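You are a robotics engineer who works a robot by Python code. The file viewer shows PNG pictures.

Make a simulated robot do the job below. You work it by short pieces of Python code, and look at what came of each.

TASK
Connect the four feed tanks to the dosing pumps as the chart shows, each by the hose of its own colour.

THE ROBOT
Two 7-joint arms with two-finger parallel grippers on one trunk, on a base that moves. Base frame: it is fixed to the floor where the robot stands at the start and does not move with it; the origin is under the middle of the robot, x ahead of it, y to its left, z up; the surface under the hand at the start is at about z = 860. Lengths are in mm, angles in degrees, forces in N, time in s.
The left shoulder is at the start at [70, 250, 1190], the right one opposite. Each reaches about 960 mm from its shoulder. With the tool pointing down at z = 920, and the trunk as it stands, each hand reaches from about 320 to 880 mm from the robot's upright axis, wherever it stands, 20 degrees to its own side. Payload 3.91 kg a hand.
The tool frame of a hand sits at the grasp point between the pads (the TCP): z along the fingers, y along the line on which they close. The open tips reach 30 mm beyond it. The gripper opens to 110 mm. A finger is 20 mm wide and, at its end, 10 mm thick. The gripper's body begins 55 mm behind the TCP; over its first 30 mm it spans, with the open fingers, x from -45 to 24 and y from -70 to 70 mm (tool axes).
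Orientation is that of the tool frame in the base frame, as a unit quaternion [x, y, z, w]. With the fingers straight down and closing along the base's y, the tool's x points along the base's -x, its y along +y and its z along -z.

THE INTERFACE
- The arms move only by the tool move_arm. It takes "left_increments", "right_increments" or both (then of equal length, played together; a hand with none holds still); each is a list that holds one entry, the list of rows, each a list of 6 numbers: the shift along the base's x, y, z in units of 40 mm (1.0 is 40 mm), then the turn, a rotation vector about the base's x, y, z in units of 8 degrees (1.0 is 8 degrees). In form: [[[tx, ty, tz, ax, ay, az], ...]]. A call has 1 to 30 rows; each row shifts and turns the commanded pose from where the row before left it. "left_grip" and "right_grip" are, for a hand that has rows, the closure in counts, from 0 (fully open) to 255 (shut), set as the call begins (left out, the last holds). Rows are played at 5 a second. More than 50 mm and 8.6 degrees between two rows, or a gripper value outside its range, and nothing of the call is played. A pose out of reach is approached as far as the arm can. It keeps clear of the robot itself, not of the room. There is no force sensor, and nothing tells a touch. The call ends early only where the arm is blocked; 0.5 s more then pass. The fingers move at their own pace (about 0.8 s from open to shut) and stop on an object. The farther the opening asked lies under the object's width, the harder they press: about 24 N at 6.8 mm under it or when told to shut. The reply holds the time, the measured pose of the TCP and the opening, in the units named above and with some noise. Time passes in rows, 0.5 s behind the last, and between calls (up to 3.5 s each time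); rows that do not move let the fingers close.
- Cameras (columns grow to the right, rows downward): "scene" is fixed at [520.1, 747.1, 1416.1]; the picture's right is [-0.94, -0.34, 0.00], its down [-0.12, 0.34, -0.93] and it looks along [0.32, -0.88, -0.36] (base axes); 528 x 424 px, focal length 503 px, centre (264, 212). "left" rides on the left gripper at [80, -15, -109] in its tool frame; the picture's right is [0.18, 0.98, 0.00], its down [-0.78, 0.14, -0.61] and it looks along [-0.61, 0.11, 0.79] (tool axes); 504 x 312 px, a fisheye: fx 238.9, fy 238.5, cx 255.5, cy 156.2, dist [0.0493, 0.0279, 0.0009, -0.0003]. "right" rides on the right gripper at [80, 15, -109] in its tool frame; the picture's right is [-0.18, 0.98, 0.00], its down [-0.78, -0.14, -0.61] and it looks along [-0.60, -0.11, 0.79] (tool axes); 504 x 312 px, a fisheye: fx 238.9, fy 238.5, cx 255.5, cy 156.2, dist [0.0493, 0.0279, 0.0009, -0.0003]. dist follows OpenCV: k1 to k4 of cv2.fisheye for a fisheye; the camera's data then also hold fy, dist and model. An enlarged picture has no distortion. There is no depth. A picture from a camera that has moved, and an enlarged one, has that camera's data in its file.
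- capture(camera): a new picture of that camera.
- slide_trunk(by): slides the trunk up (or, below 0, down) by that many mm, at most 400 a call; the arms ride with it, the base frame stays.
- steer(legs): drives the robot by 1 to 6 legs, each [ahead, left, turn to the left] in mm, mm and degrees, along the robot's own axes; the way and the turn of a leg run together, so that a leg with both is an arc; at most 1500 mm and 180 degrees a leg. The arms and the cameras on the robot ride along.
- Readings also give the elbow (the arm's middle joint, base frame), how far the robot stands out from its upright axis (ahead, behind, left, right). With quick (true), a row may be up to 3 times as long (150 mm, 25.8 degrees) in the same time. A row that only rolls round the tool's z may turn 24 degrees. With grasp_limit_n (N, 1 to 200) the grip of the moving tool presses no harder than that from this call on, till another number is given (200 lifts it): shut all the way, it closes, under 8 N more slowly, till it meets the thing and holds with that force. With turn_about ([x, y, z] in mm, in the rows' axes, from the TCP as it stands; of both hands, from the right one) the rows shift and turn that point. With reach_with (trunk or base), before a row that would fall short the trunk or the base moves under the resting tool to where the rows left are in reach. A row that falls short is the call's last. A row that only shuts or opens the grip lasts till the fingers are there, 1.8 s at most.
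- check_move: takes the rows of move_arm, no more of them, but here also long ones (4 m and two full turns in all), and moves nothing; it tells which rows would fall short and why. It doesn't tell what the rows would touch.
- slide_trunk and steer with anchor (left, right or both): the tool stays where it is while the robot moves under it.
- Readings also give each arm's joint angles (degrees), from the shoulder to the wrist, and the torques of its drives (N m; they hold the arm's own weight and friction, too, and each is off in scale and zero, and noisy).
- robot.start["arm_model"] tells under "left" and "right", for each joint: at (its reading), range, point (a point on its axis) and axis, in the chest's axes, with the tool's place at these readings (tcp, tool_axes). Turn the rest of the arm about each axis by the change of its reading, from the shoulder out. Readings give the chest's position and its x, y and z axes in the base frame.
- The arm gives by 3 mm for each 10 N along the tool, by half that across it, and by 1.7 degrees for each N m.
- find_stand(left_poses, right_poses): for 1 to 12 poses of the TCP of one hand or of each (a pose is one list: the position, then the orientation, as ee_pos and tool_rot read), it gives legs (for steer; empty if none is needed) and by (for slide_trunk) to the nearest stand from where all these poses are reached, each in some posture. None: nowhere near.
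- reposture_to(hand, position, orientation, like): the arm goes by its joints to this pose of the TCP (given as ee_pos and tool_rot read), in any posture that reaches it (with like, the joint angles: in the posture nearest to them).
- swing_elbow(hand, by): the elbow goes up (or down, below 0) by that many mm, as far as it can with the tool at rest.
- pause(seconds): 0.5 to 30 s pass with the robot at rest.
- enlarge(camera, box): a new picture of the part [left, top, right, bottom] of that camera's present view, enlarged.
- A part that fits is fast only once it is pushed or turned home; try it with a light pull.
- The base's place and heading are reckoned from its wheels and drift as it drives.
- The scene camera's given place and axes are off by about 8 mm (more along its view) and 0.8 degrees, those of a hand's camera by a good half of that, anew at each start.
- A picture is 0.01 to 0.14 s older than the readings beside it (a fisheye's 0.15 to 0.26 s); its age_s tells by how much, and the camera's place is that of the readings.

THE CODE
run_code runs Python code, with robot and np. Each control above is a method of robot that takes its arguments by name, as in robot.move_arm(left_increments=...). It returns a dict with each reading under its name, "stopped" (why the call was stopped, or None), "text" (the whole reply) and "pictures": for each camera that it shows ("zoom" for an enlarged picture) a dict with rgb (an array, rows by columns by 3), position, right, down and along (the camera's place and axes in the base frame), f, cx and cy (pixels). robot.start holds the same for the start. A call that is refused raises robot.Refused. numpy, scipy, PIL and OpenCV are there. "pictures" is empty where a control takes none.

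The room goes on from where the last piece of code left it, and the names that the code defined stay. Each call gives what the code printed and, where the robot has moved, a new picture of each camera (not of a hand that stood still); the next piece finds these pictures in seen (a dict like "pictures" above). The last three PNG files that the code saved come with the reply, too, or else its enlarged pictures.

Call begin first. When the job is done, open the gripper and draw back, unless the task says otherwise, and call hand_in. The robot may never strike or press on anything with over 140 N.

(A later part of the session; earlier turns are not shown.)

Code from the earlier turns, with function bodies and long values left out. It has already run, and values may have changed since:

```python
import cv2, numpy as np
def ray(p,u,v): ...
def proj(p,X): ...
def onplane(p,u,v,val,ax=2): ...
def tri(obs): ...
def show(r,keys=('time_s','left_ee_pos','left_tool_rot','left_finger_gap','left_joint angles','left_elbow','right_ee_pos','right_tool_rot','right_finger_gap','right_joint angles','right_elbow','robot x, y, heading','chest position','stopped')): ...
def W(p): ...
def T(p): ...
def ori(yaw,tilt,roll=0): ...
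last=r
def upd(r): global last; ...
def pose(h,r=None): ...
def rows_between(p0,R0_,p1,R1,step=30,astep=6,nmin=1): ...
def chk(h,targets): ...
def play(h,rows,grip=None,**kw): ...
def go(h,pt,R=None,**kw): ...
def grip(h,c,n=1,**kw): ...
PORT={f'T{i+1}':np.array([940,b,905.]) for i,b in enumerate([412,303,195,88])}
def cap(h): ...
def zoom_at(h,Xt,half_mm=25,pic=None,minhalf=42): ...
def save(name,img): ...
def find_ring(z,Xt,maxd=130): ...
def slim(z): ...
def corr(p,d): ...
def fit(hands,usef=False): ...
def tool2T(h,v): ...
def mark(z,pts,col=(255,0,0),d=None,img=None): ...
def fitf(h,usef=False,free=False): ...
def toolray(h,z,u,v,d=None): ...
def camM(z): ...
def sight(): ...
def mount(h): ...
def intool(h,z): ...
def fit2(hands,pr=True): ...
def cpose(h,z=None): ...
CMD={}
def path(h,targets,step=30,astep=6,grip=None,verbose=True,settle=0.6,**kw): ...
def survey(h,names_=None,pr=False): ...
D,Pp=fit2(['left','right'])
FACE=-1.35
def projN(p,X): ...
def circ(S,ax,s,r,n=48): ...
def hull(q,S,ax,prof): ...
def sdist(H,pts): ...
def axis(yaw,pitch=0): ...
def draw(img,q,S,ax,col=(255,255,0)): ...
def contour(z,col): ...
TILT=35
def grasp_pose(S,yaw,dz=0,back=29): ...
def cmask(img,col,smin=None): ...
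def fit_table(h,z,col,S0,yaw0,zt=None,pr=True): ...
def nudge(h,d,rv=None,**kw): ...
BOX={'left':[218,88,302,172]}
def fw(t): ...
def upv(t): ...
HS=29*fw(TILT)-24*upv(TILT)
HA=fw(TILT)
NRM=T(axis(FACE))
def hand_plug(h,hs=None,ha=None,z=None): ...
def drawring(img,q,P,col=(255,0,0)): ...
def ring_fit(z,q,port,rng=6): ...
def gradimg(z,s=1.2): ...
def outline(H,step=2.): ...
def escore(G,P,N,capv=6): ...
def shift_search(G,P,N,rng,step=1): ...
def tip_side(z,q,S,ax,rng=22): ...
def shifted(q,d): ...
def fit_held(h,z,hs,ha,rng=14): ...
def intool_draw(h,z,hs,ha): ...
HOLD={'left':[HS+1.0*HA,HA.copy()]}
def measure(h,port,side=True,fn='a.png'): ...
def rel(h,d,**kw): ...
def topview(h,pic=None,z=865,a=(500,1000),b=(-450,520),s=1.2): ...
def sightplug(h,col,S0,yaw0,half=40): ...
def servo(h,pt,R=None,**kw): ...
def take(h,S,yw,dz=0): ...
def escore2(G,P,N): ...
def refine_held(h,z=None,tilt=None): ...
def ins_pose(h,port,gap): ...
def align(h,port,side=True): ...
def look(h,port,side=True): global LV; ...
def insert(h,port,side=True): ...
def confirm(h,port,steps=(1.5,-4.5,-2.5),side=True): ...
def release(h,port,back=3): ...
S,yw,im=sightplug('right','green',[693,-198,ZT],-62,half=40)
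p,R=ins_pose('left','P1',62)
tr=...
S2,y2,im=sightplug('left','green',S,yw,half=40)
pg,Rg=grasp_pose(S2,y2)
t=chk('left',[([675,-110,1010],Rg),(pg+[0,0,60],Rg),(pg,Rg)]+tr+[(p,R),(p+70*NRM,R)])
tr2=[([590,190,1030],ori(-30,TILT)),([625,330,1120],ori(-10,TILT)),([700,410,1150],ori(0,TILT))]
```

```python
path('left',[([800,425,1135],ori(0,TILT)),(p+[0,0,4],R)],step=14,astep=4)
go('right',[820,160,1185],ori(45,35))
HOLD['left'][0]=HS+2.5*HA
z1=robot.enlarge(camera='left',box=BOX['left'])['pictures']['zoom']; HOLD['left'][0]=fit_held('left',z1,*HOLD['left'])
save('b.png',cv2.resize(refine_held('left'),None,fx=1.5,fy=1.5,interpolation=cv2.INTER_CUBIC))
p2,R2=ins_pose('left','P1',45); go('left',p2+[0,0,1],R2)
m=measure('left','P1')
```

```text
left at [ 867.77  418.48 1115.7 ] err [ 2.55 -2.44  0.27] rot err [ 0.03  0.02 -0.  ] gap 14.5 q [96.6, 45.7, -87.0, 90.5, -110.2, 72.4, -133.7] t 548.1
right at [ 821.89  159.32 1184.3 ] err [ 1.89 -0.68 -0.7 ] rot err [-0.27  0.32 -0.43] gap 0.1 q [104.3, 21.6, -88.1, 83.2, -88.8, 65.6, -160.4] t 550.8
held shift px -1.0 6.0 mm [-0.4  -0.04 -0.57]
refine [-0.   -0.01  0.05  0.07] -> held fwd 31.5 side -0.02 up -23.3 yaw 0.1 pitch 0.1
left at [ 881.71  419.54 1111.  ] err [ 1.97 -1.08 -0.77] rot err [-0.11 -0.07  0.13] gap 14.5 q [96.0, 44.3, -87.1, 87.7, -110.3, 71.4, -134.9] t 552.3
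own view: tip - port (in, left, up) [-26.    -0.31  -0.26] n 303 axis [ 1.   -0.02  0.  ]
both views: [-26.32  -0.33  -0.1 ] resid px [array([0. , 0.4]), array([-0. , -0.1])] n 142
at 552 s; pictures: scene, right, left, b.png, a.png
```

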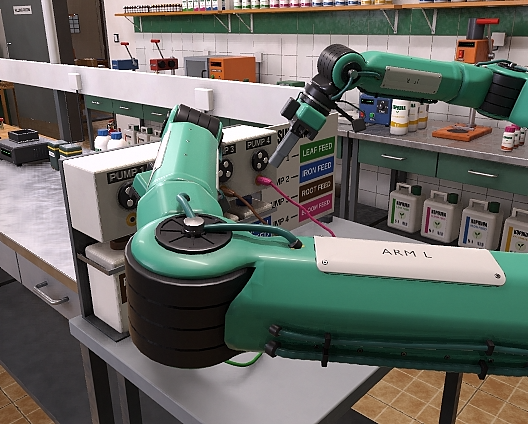

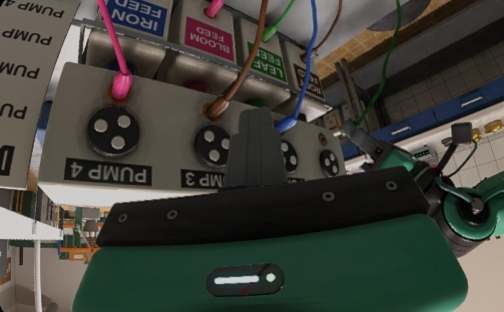

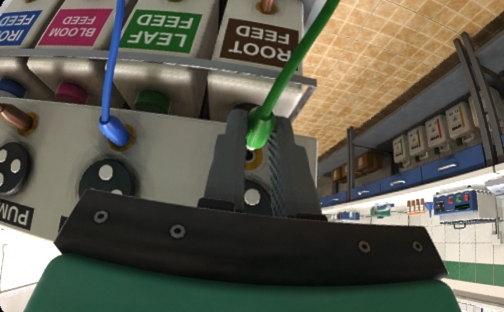

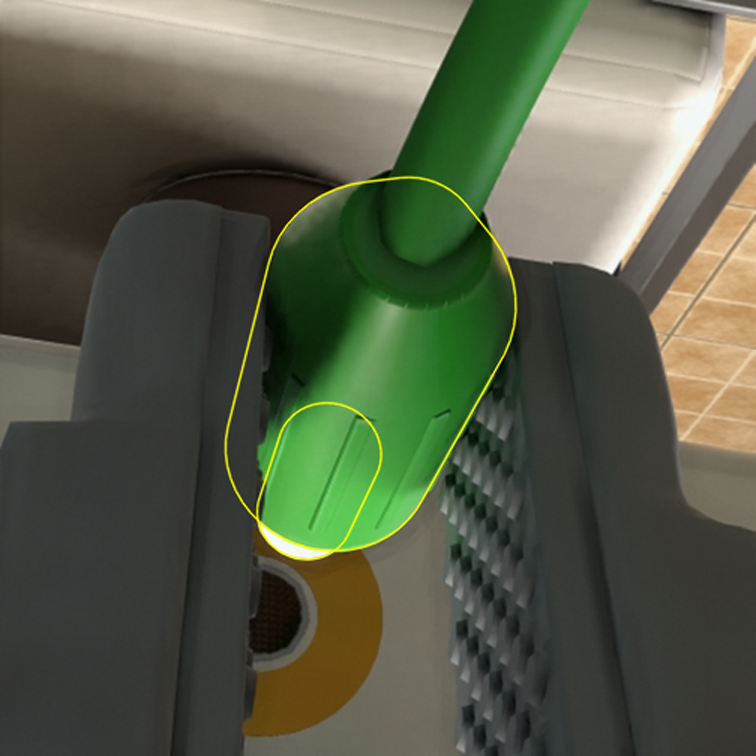

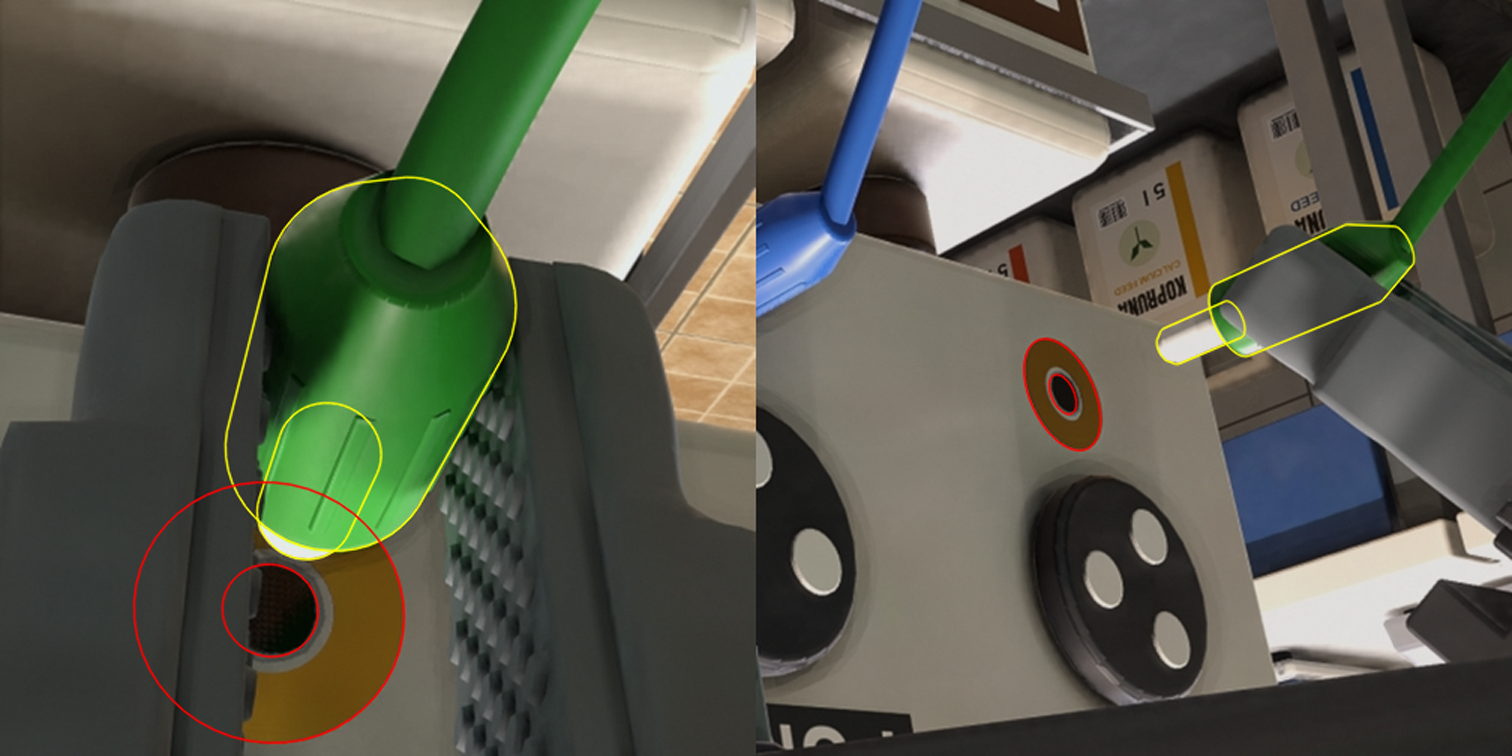

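```python
insert('left','P1')
```

```text
own view: tip - port (in, left, up) [-26.    -0.31  -0.25] n 304 axis [ 1.   -0.02  0.  ]
both views: [-26.29  -0.33  -0.12] resid px [array([0. , 0.3]), array([-0. , -0.1])] n 148
own view: tip - port (in, left, up) [-10.73  -0.88   1.  ] n 301 axis [ 1.   -0.02 -0.  ]
both views: [-10.63  -0.87   0.99] resid px [array([0. , 0.2]), array([-0. , -0.1])] n 148
own view: tip - port (in, left, up) [-5.1  -0.14 -0.68] n 299 axis [ 1.   -0.02  0.  ]
both views: [-3.43  0.03 -1.11] resid px [array([0.1, 1.3]), array([-0. , -0.5])] n 170
own view: tip - port (in, left, up) [-5.11 -0.15 -0.69] n 302 axis [ 1.   -0.02  0.  ]
both views: [-3.89 -0.03 -1.09] resid px [array([0. , 0.3]), array([-0. , -0.1])] n 168
own view: tip - port (in, left, up) [-5.41 -0.34  0.28] n 300 axis [ 1.   -0.02  0.  ]
both views: [-3.53 -0.14 -0.2 ] resid px [array([0.1, 1.5]), array([-0. , -0.6])] n 176
left at [ 913.53  418.69 1110.4 ] err [ 0.82 -2.43 -2.13] rot err [-0.01  0.17  0.04] gap 14.5 q [95.6, 40.5, -86.9, 80.0, -109.4, 70.1, -138.9] t 559.1
  own: in,left,up [ 3.83 -0.03  0.27] n 223 tq [30.69, -2.63, 8.68, -1.27, -0.52, -1.16, -0.01] gap 14.5
left at [ 922.37  418.55 1110.6 ] err [-1.34 -2.32 -1.93] rot err [0.04 0.54 0.07] gap 14.5 q [95.5, 39.3, -86.8, 77.3, -108.7, 70.0, -140.4] t 561.1
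  own: in,left,up [13.44  2.98 -6.59] n 151 tq [31.68, -1.63, 8.83, -2.01, -1.29, -1.93, -0.02] gap 14.5
left at [ 923.35  418.5  1111.2 ] err [-3.35 -2.3  -1.33] rot err [0.04 0.54 0.07] gap 14.5 q [95.4, 38.9, -86.7, 76.6, -108.6, 69.9, -140.8] t 562.6
  own: in,left,up [15.34 -0.52  5.26] n 165 tq [32.9, -2.47, 8.52, -2.6, -1.75, -2.16, -0.11] gap 14.5
at 563 s; pictures: scene, left, b.png, a.png
```

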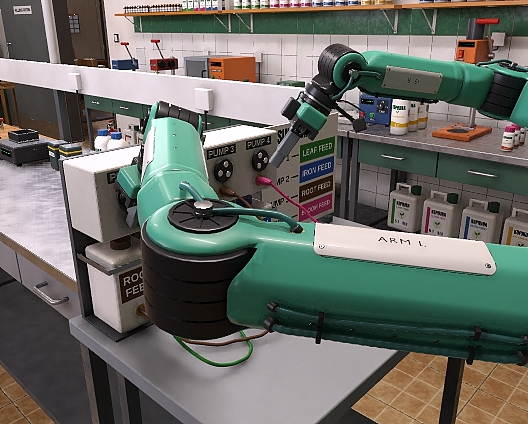

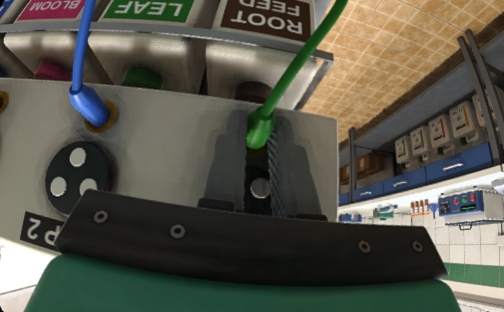

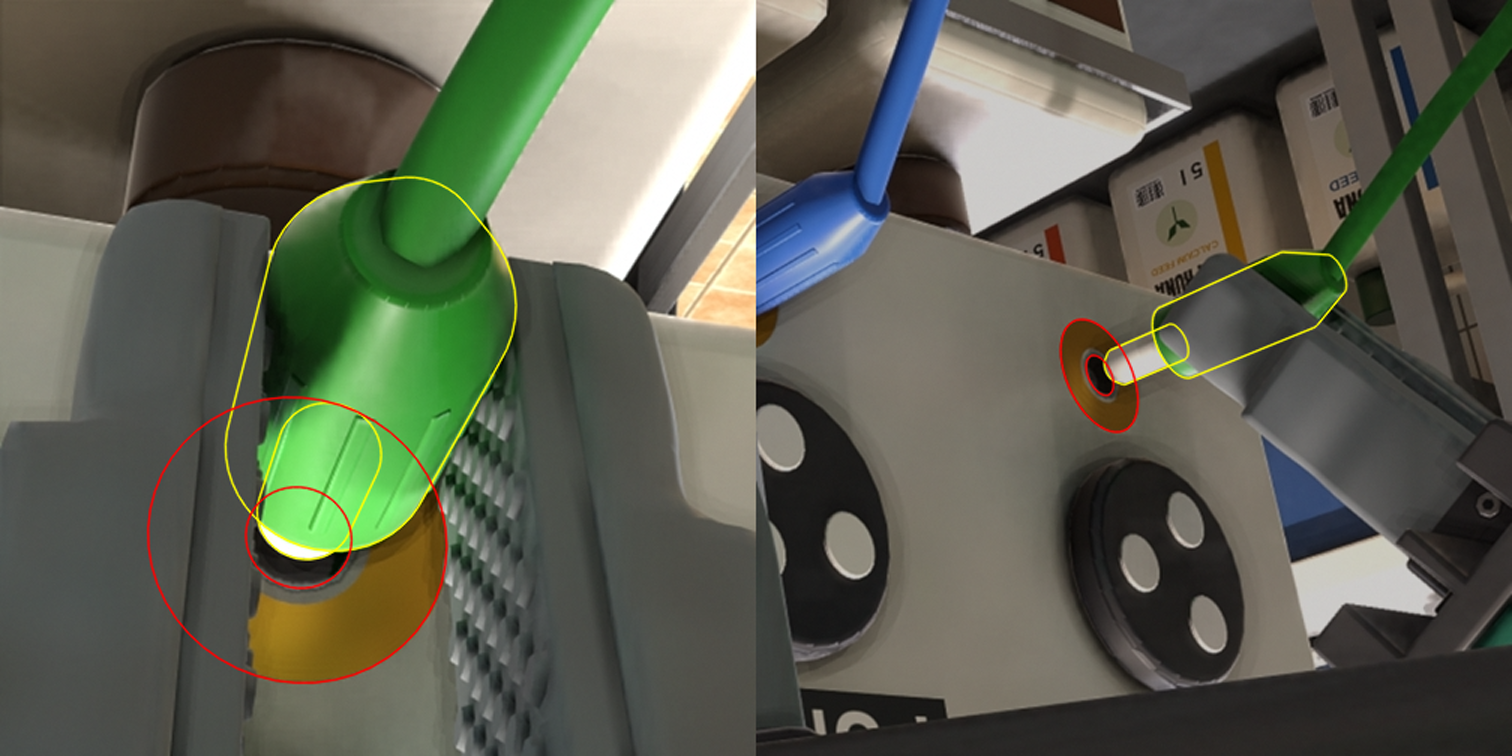

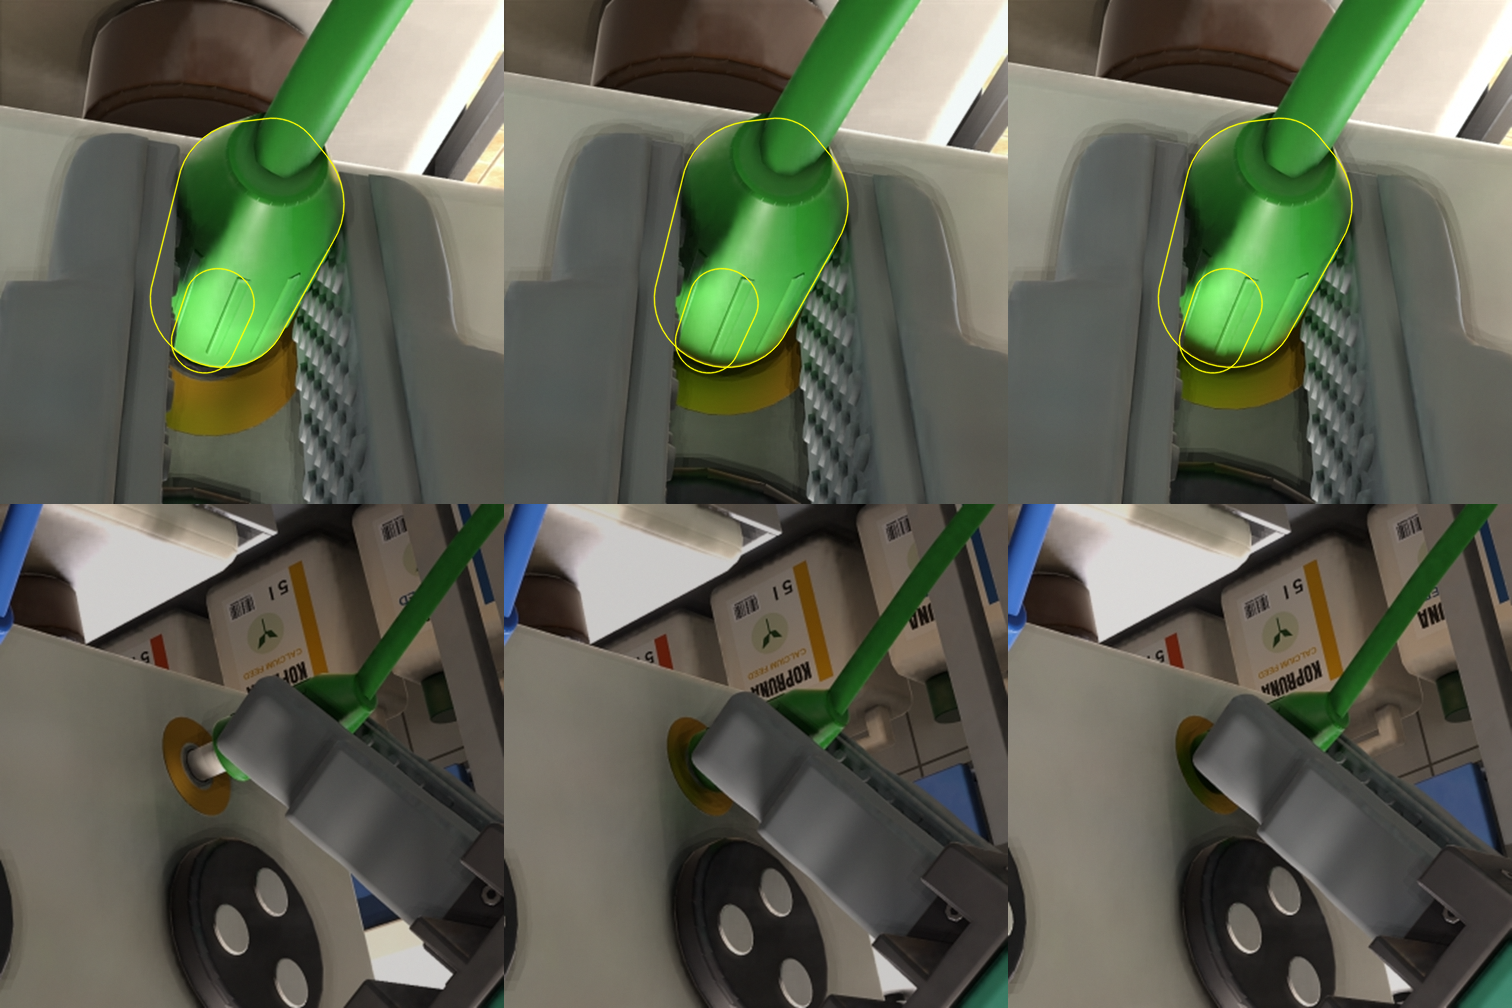

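```python
confirm('left','P1',steps=(1.4,-4.7,-3))
```

```text
left at [ 923.39  418.4  1111.3 ] err [-4.72 -2.36 -1.23] rot err [0.02 0.68 0.09] gap 14.5 q [95.5, 38.8, -86.8, 76.4, -108.5, 70.1, -140.8] t 563.4
  own: in,left,up [15.39 -3.55 -6.15] n 147 tq [34.3, -3.27, 9.95, -2.72, -1.82, -2.72, -0.06] gap 14.5
left at [ 923.3   418.37 1111.1 ] err [-0.11 -2.5  -1.43] rot err [0.01 0.54 0.18] gap 14.5 q [95.5, 39.1, -86.8, 77.1, -108.8, 70.0, -140.3] t 564.7
  own: in,left,up [15.77  0.05 -0.04] n 112 tq [33.08, -2.49, 9.71, -1.75, -0.91, -1.52, -0.15] gap 14.5
left at [ 923.07  418.39 1110.8 ] err [ 2.66 -2.55 -1.73] rot err [0.01 0.06 0.05] gap 14.5 q [95.5, 39.5, -86.7, 77.8, -109.2, 69.6, -140.0] t 566.0
  own: in,left,up [14.12 -0.14  0.5 ] n 122 tq [31.27, 0.29, 8.92, -0.03, -0.24, -0.16, -0.04] gap 14.5
at 566 s; pictures: scene, a.png
```

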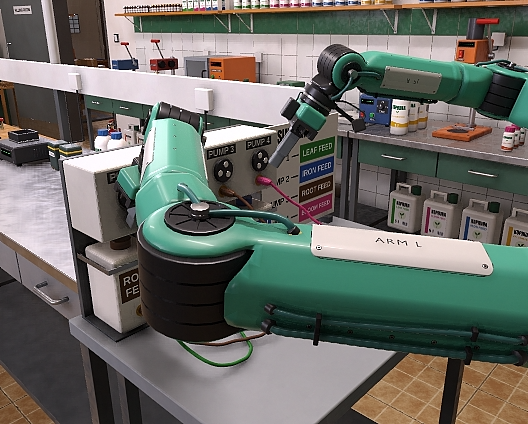

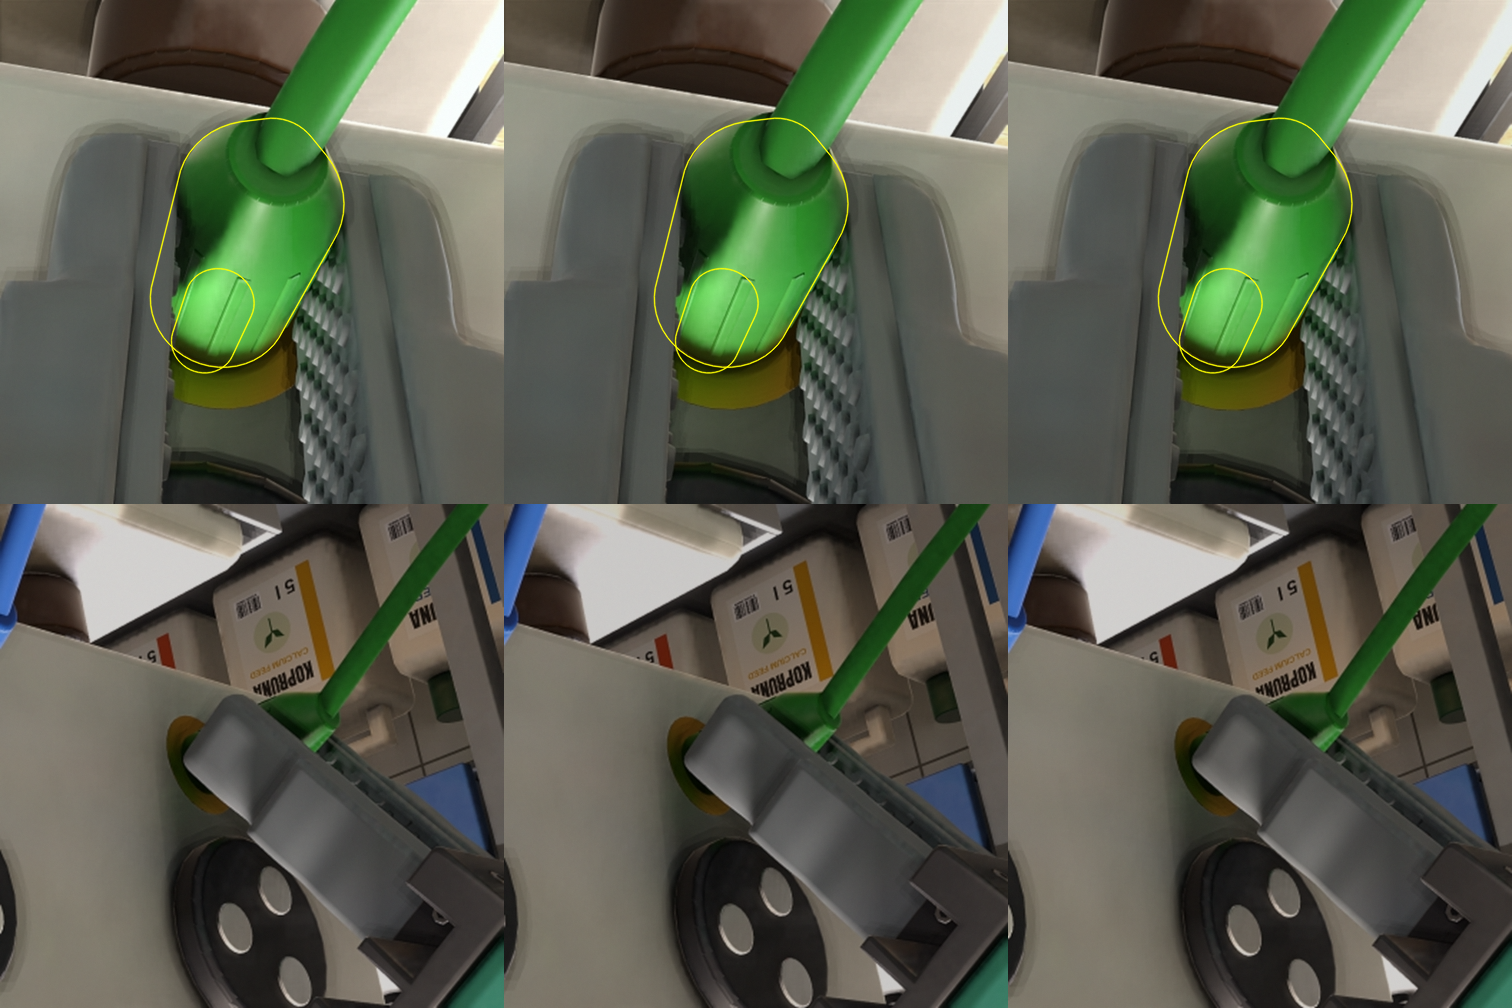

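```python
a=release('left','P1',2.8)
go('right',[600,-260,1250],ori(10,15),grip=0)
go('left',[700,330,1230],ori(0,20),grip=0)
upd(robot.pause(seconds=3))
def inspect(h,ks):
    out=[]
    for k in ks:
        z=zoom_at(h,PORT[k]-15*NRM,half_mm=20,minhalf=22); q=corr(z,D[h]); C,n=ring_fit(z,q,k,rng=4); C=PORT[k] if C is None else C
        im=draw(z['rgb'],q,W(C),axis(FACE)); cv2.putText(im,k,(10,30),0,1,(255,255,255),2); out.append(cv2.resize(im,(378,378),interpolation=cv2.INTER_AREA))
    return np.hstack(out)
go('left',[690,250,1210],ori(0,22))
save('a.png',np.vstack([inspect('left',['P1','P2','P3','P4']),inspect('left',['T1','T2','T3','T4'])]))
go('left',[570,130,1280],ori(0,5))
save('b.png',robot.enlarge(camera='scene',box=[55,100,375,380])['pictures']['zoom']['rgb'])
```

```text
left gap 38.3
left at [ 839.3   421.47 1184.  ] err [ 1.07 -1.41 -0.53] rot err [-0.45 -0.02  0.02] gap 38.3 q [101.6, 47.5, -83.7, 93.6, -106.0, 79.1, -134.1] t 573.5
right at [ 602.59 -258.85 1251.4 ] err [2.59 1.15 1.4 ] rot err [-0.22  0.28 -0.25] gap 109.5 q [123.4, 72.9, -89.0, 111.2, -75.8, 103.9, -149.4] t 578.3
left at [ 702.28  329.46 1229.4 ] err [ 2.28 -0.54 -0.6 ] rot err [-0.07  0.09  0.06] gap 109.9 q [109.4, 41.9, -80.7, 105.3, -88.2, 98.5, -116.3] t 581.2
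left at [ 692.37  248.1  1205.8 ] err [ 2.37 -1.9  -4.2 ] rot err [-0.15 -0.08  0.07] gap 109.9 q [108.3, 32.9, -82.5, 106.8, -91.5, 96.0, -106.0] t 586.5
left at [ 571.63  125.38 1276.1 ] err [ 1.63 -4.62 -3.9 ] rot err [0.1  0.01 0.25] gap 109.9 q [120.8, 16.3, -82.3, 99.4, -62.9, 99.9, -92.4] t 589.6
at 590 s; pictures: scene, right, left, a.png, b.png
```

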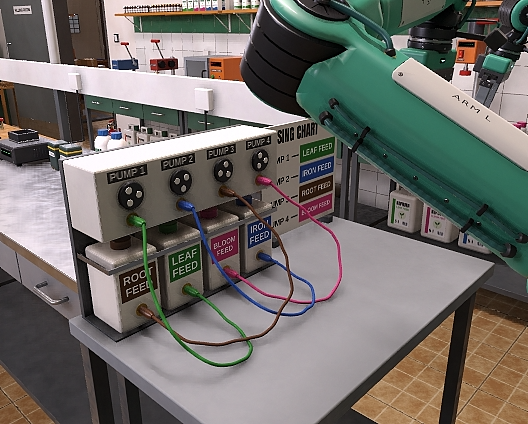

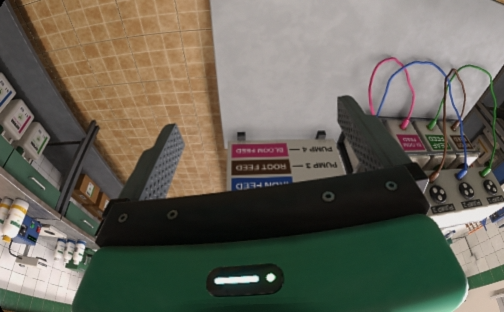

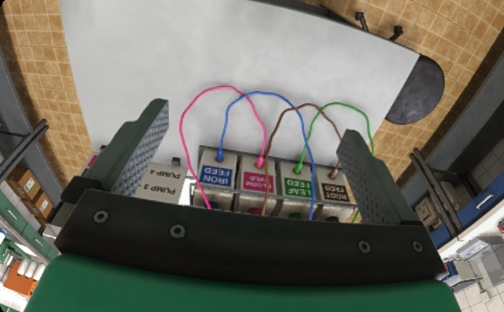

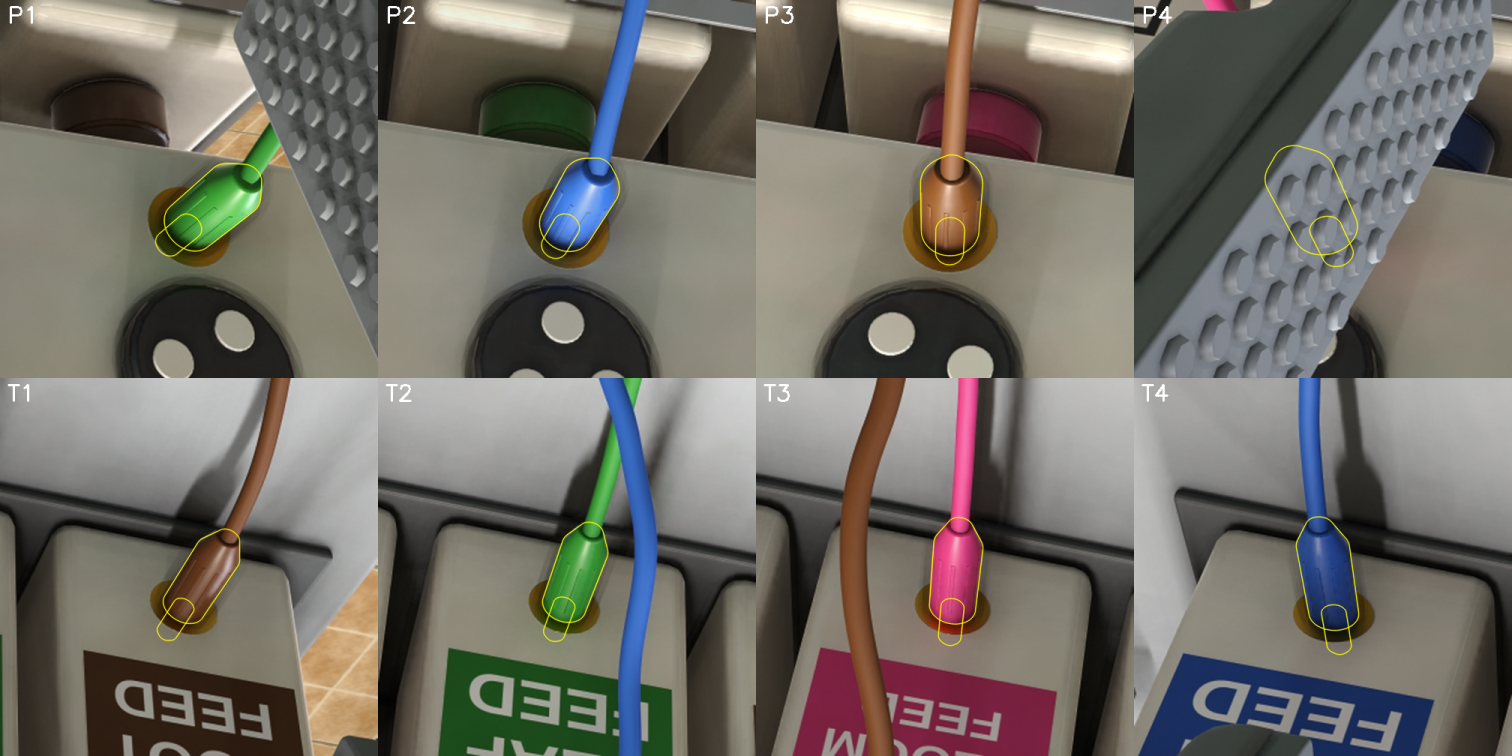

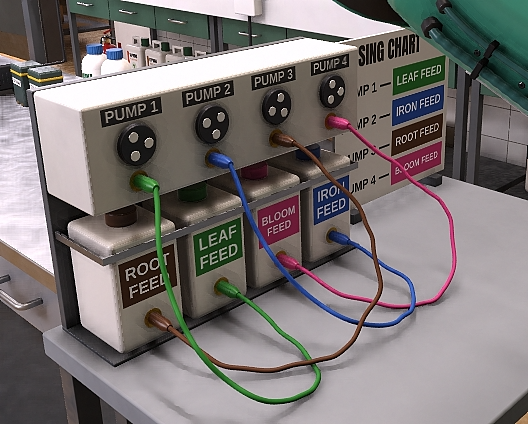

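```python
upd(robot.pause(seconds=3))
a=inspect('right',['P4'])
s=robot.enlarge(camera='scene',box=[205,140,295,212])['pictures']['zoom']['rgb']
save('a.png',a); save('b.png',s)
```

```text
at 593 s; pictures: scene, a.png, b.png
```

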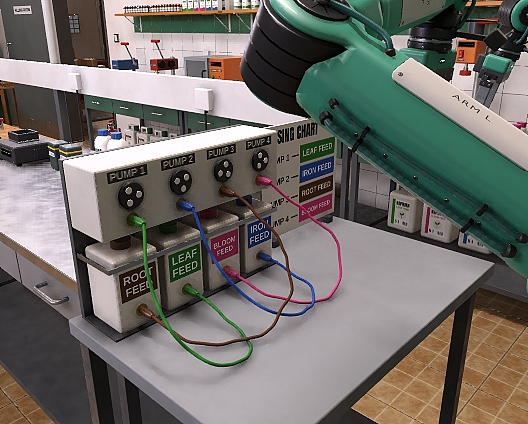

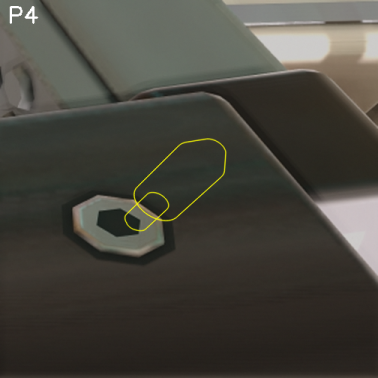

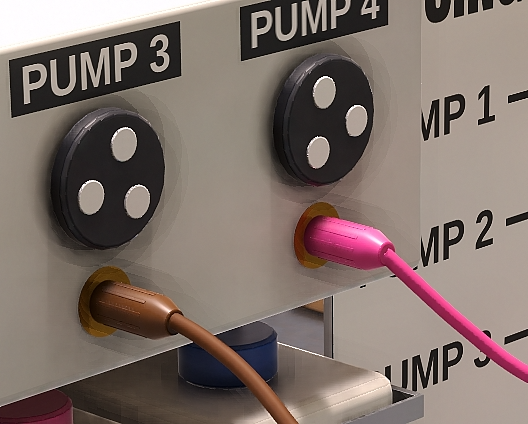

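Request:
hand_in()

```text
Handed in.
```

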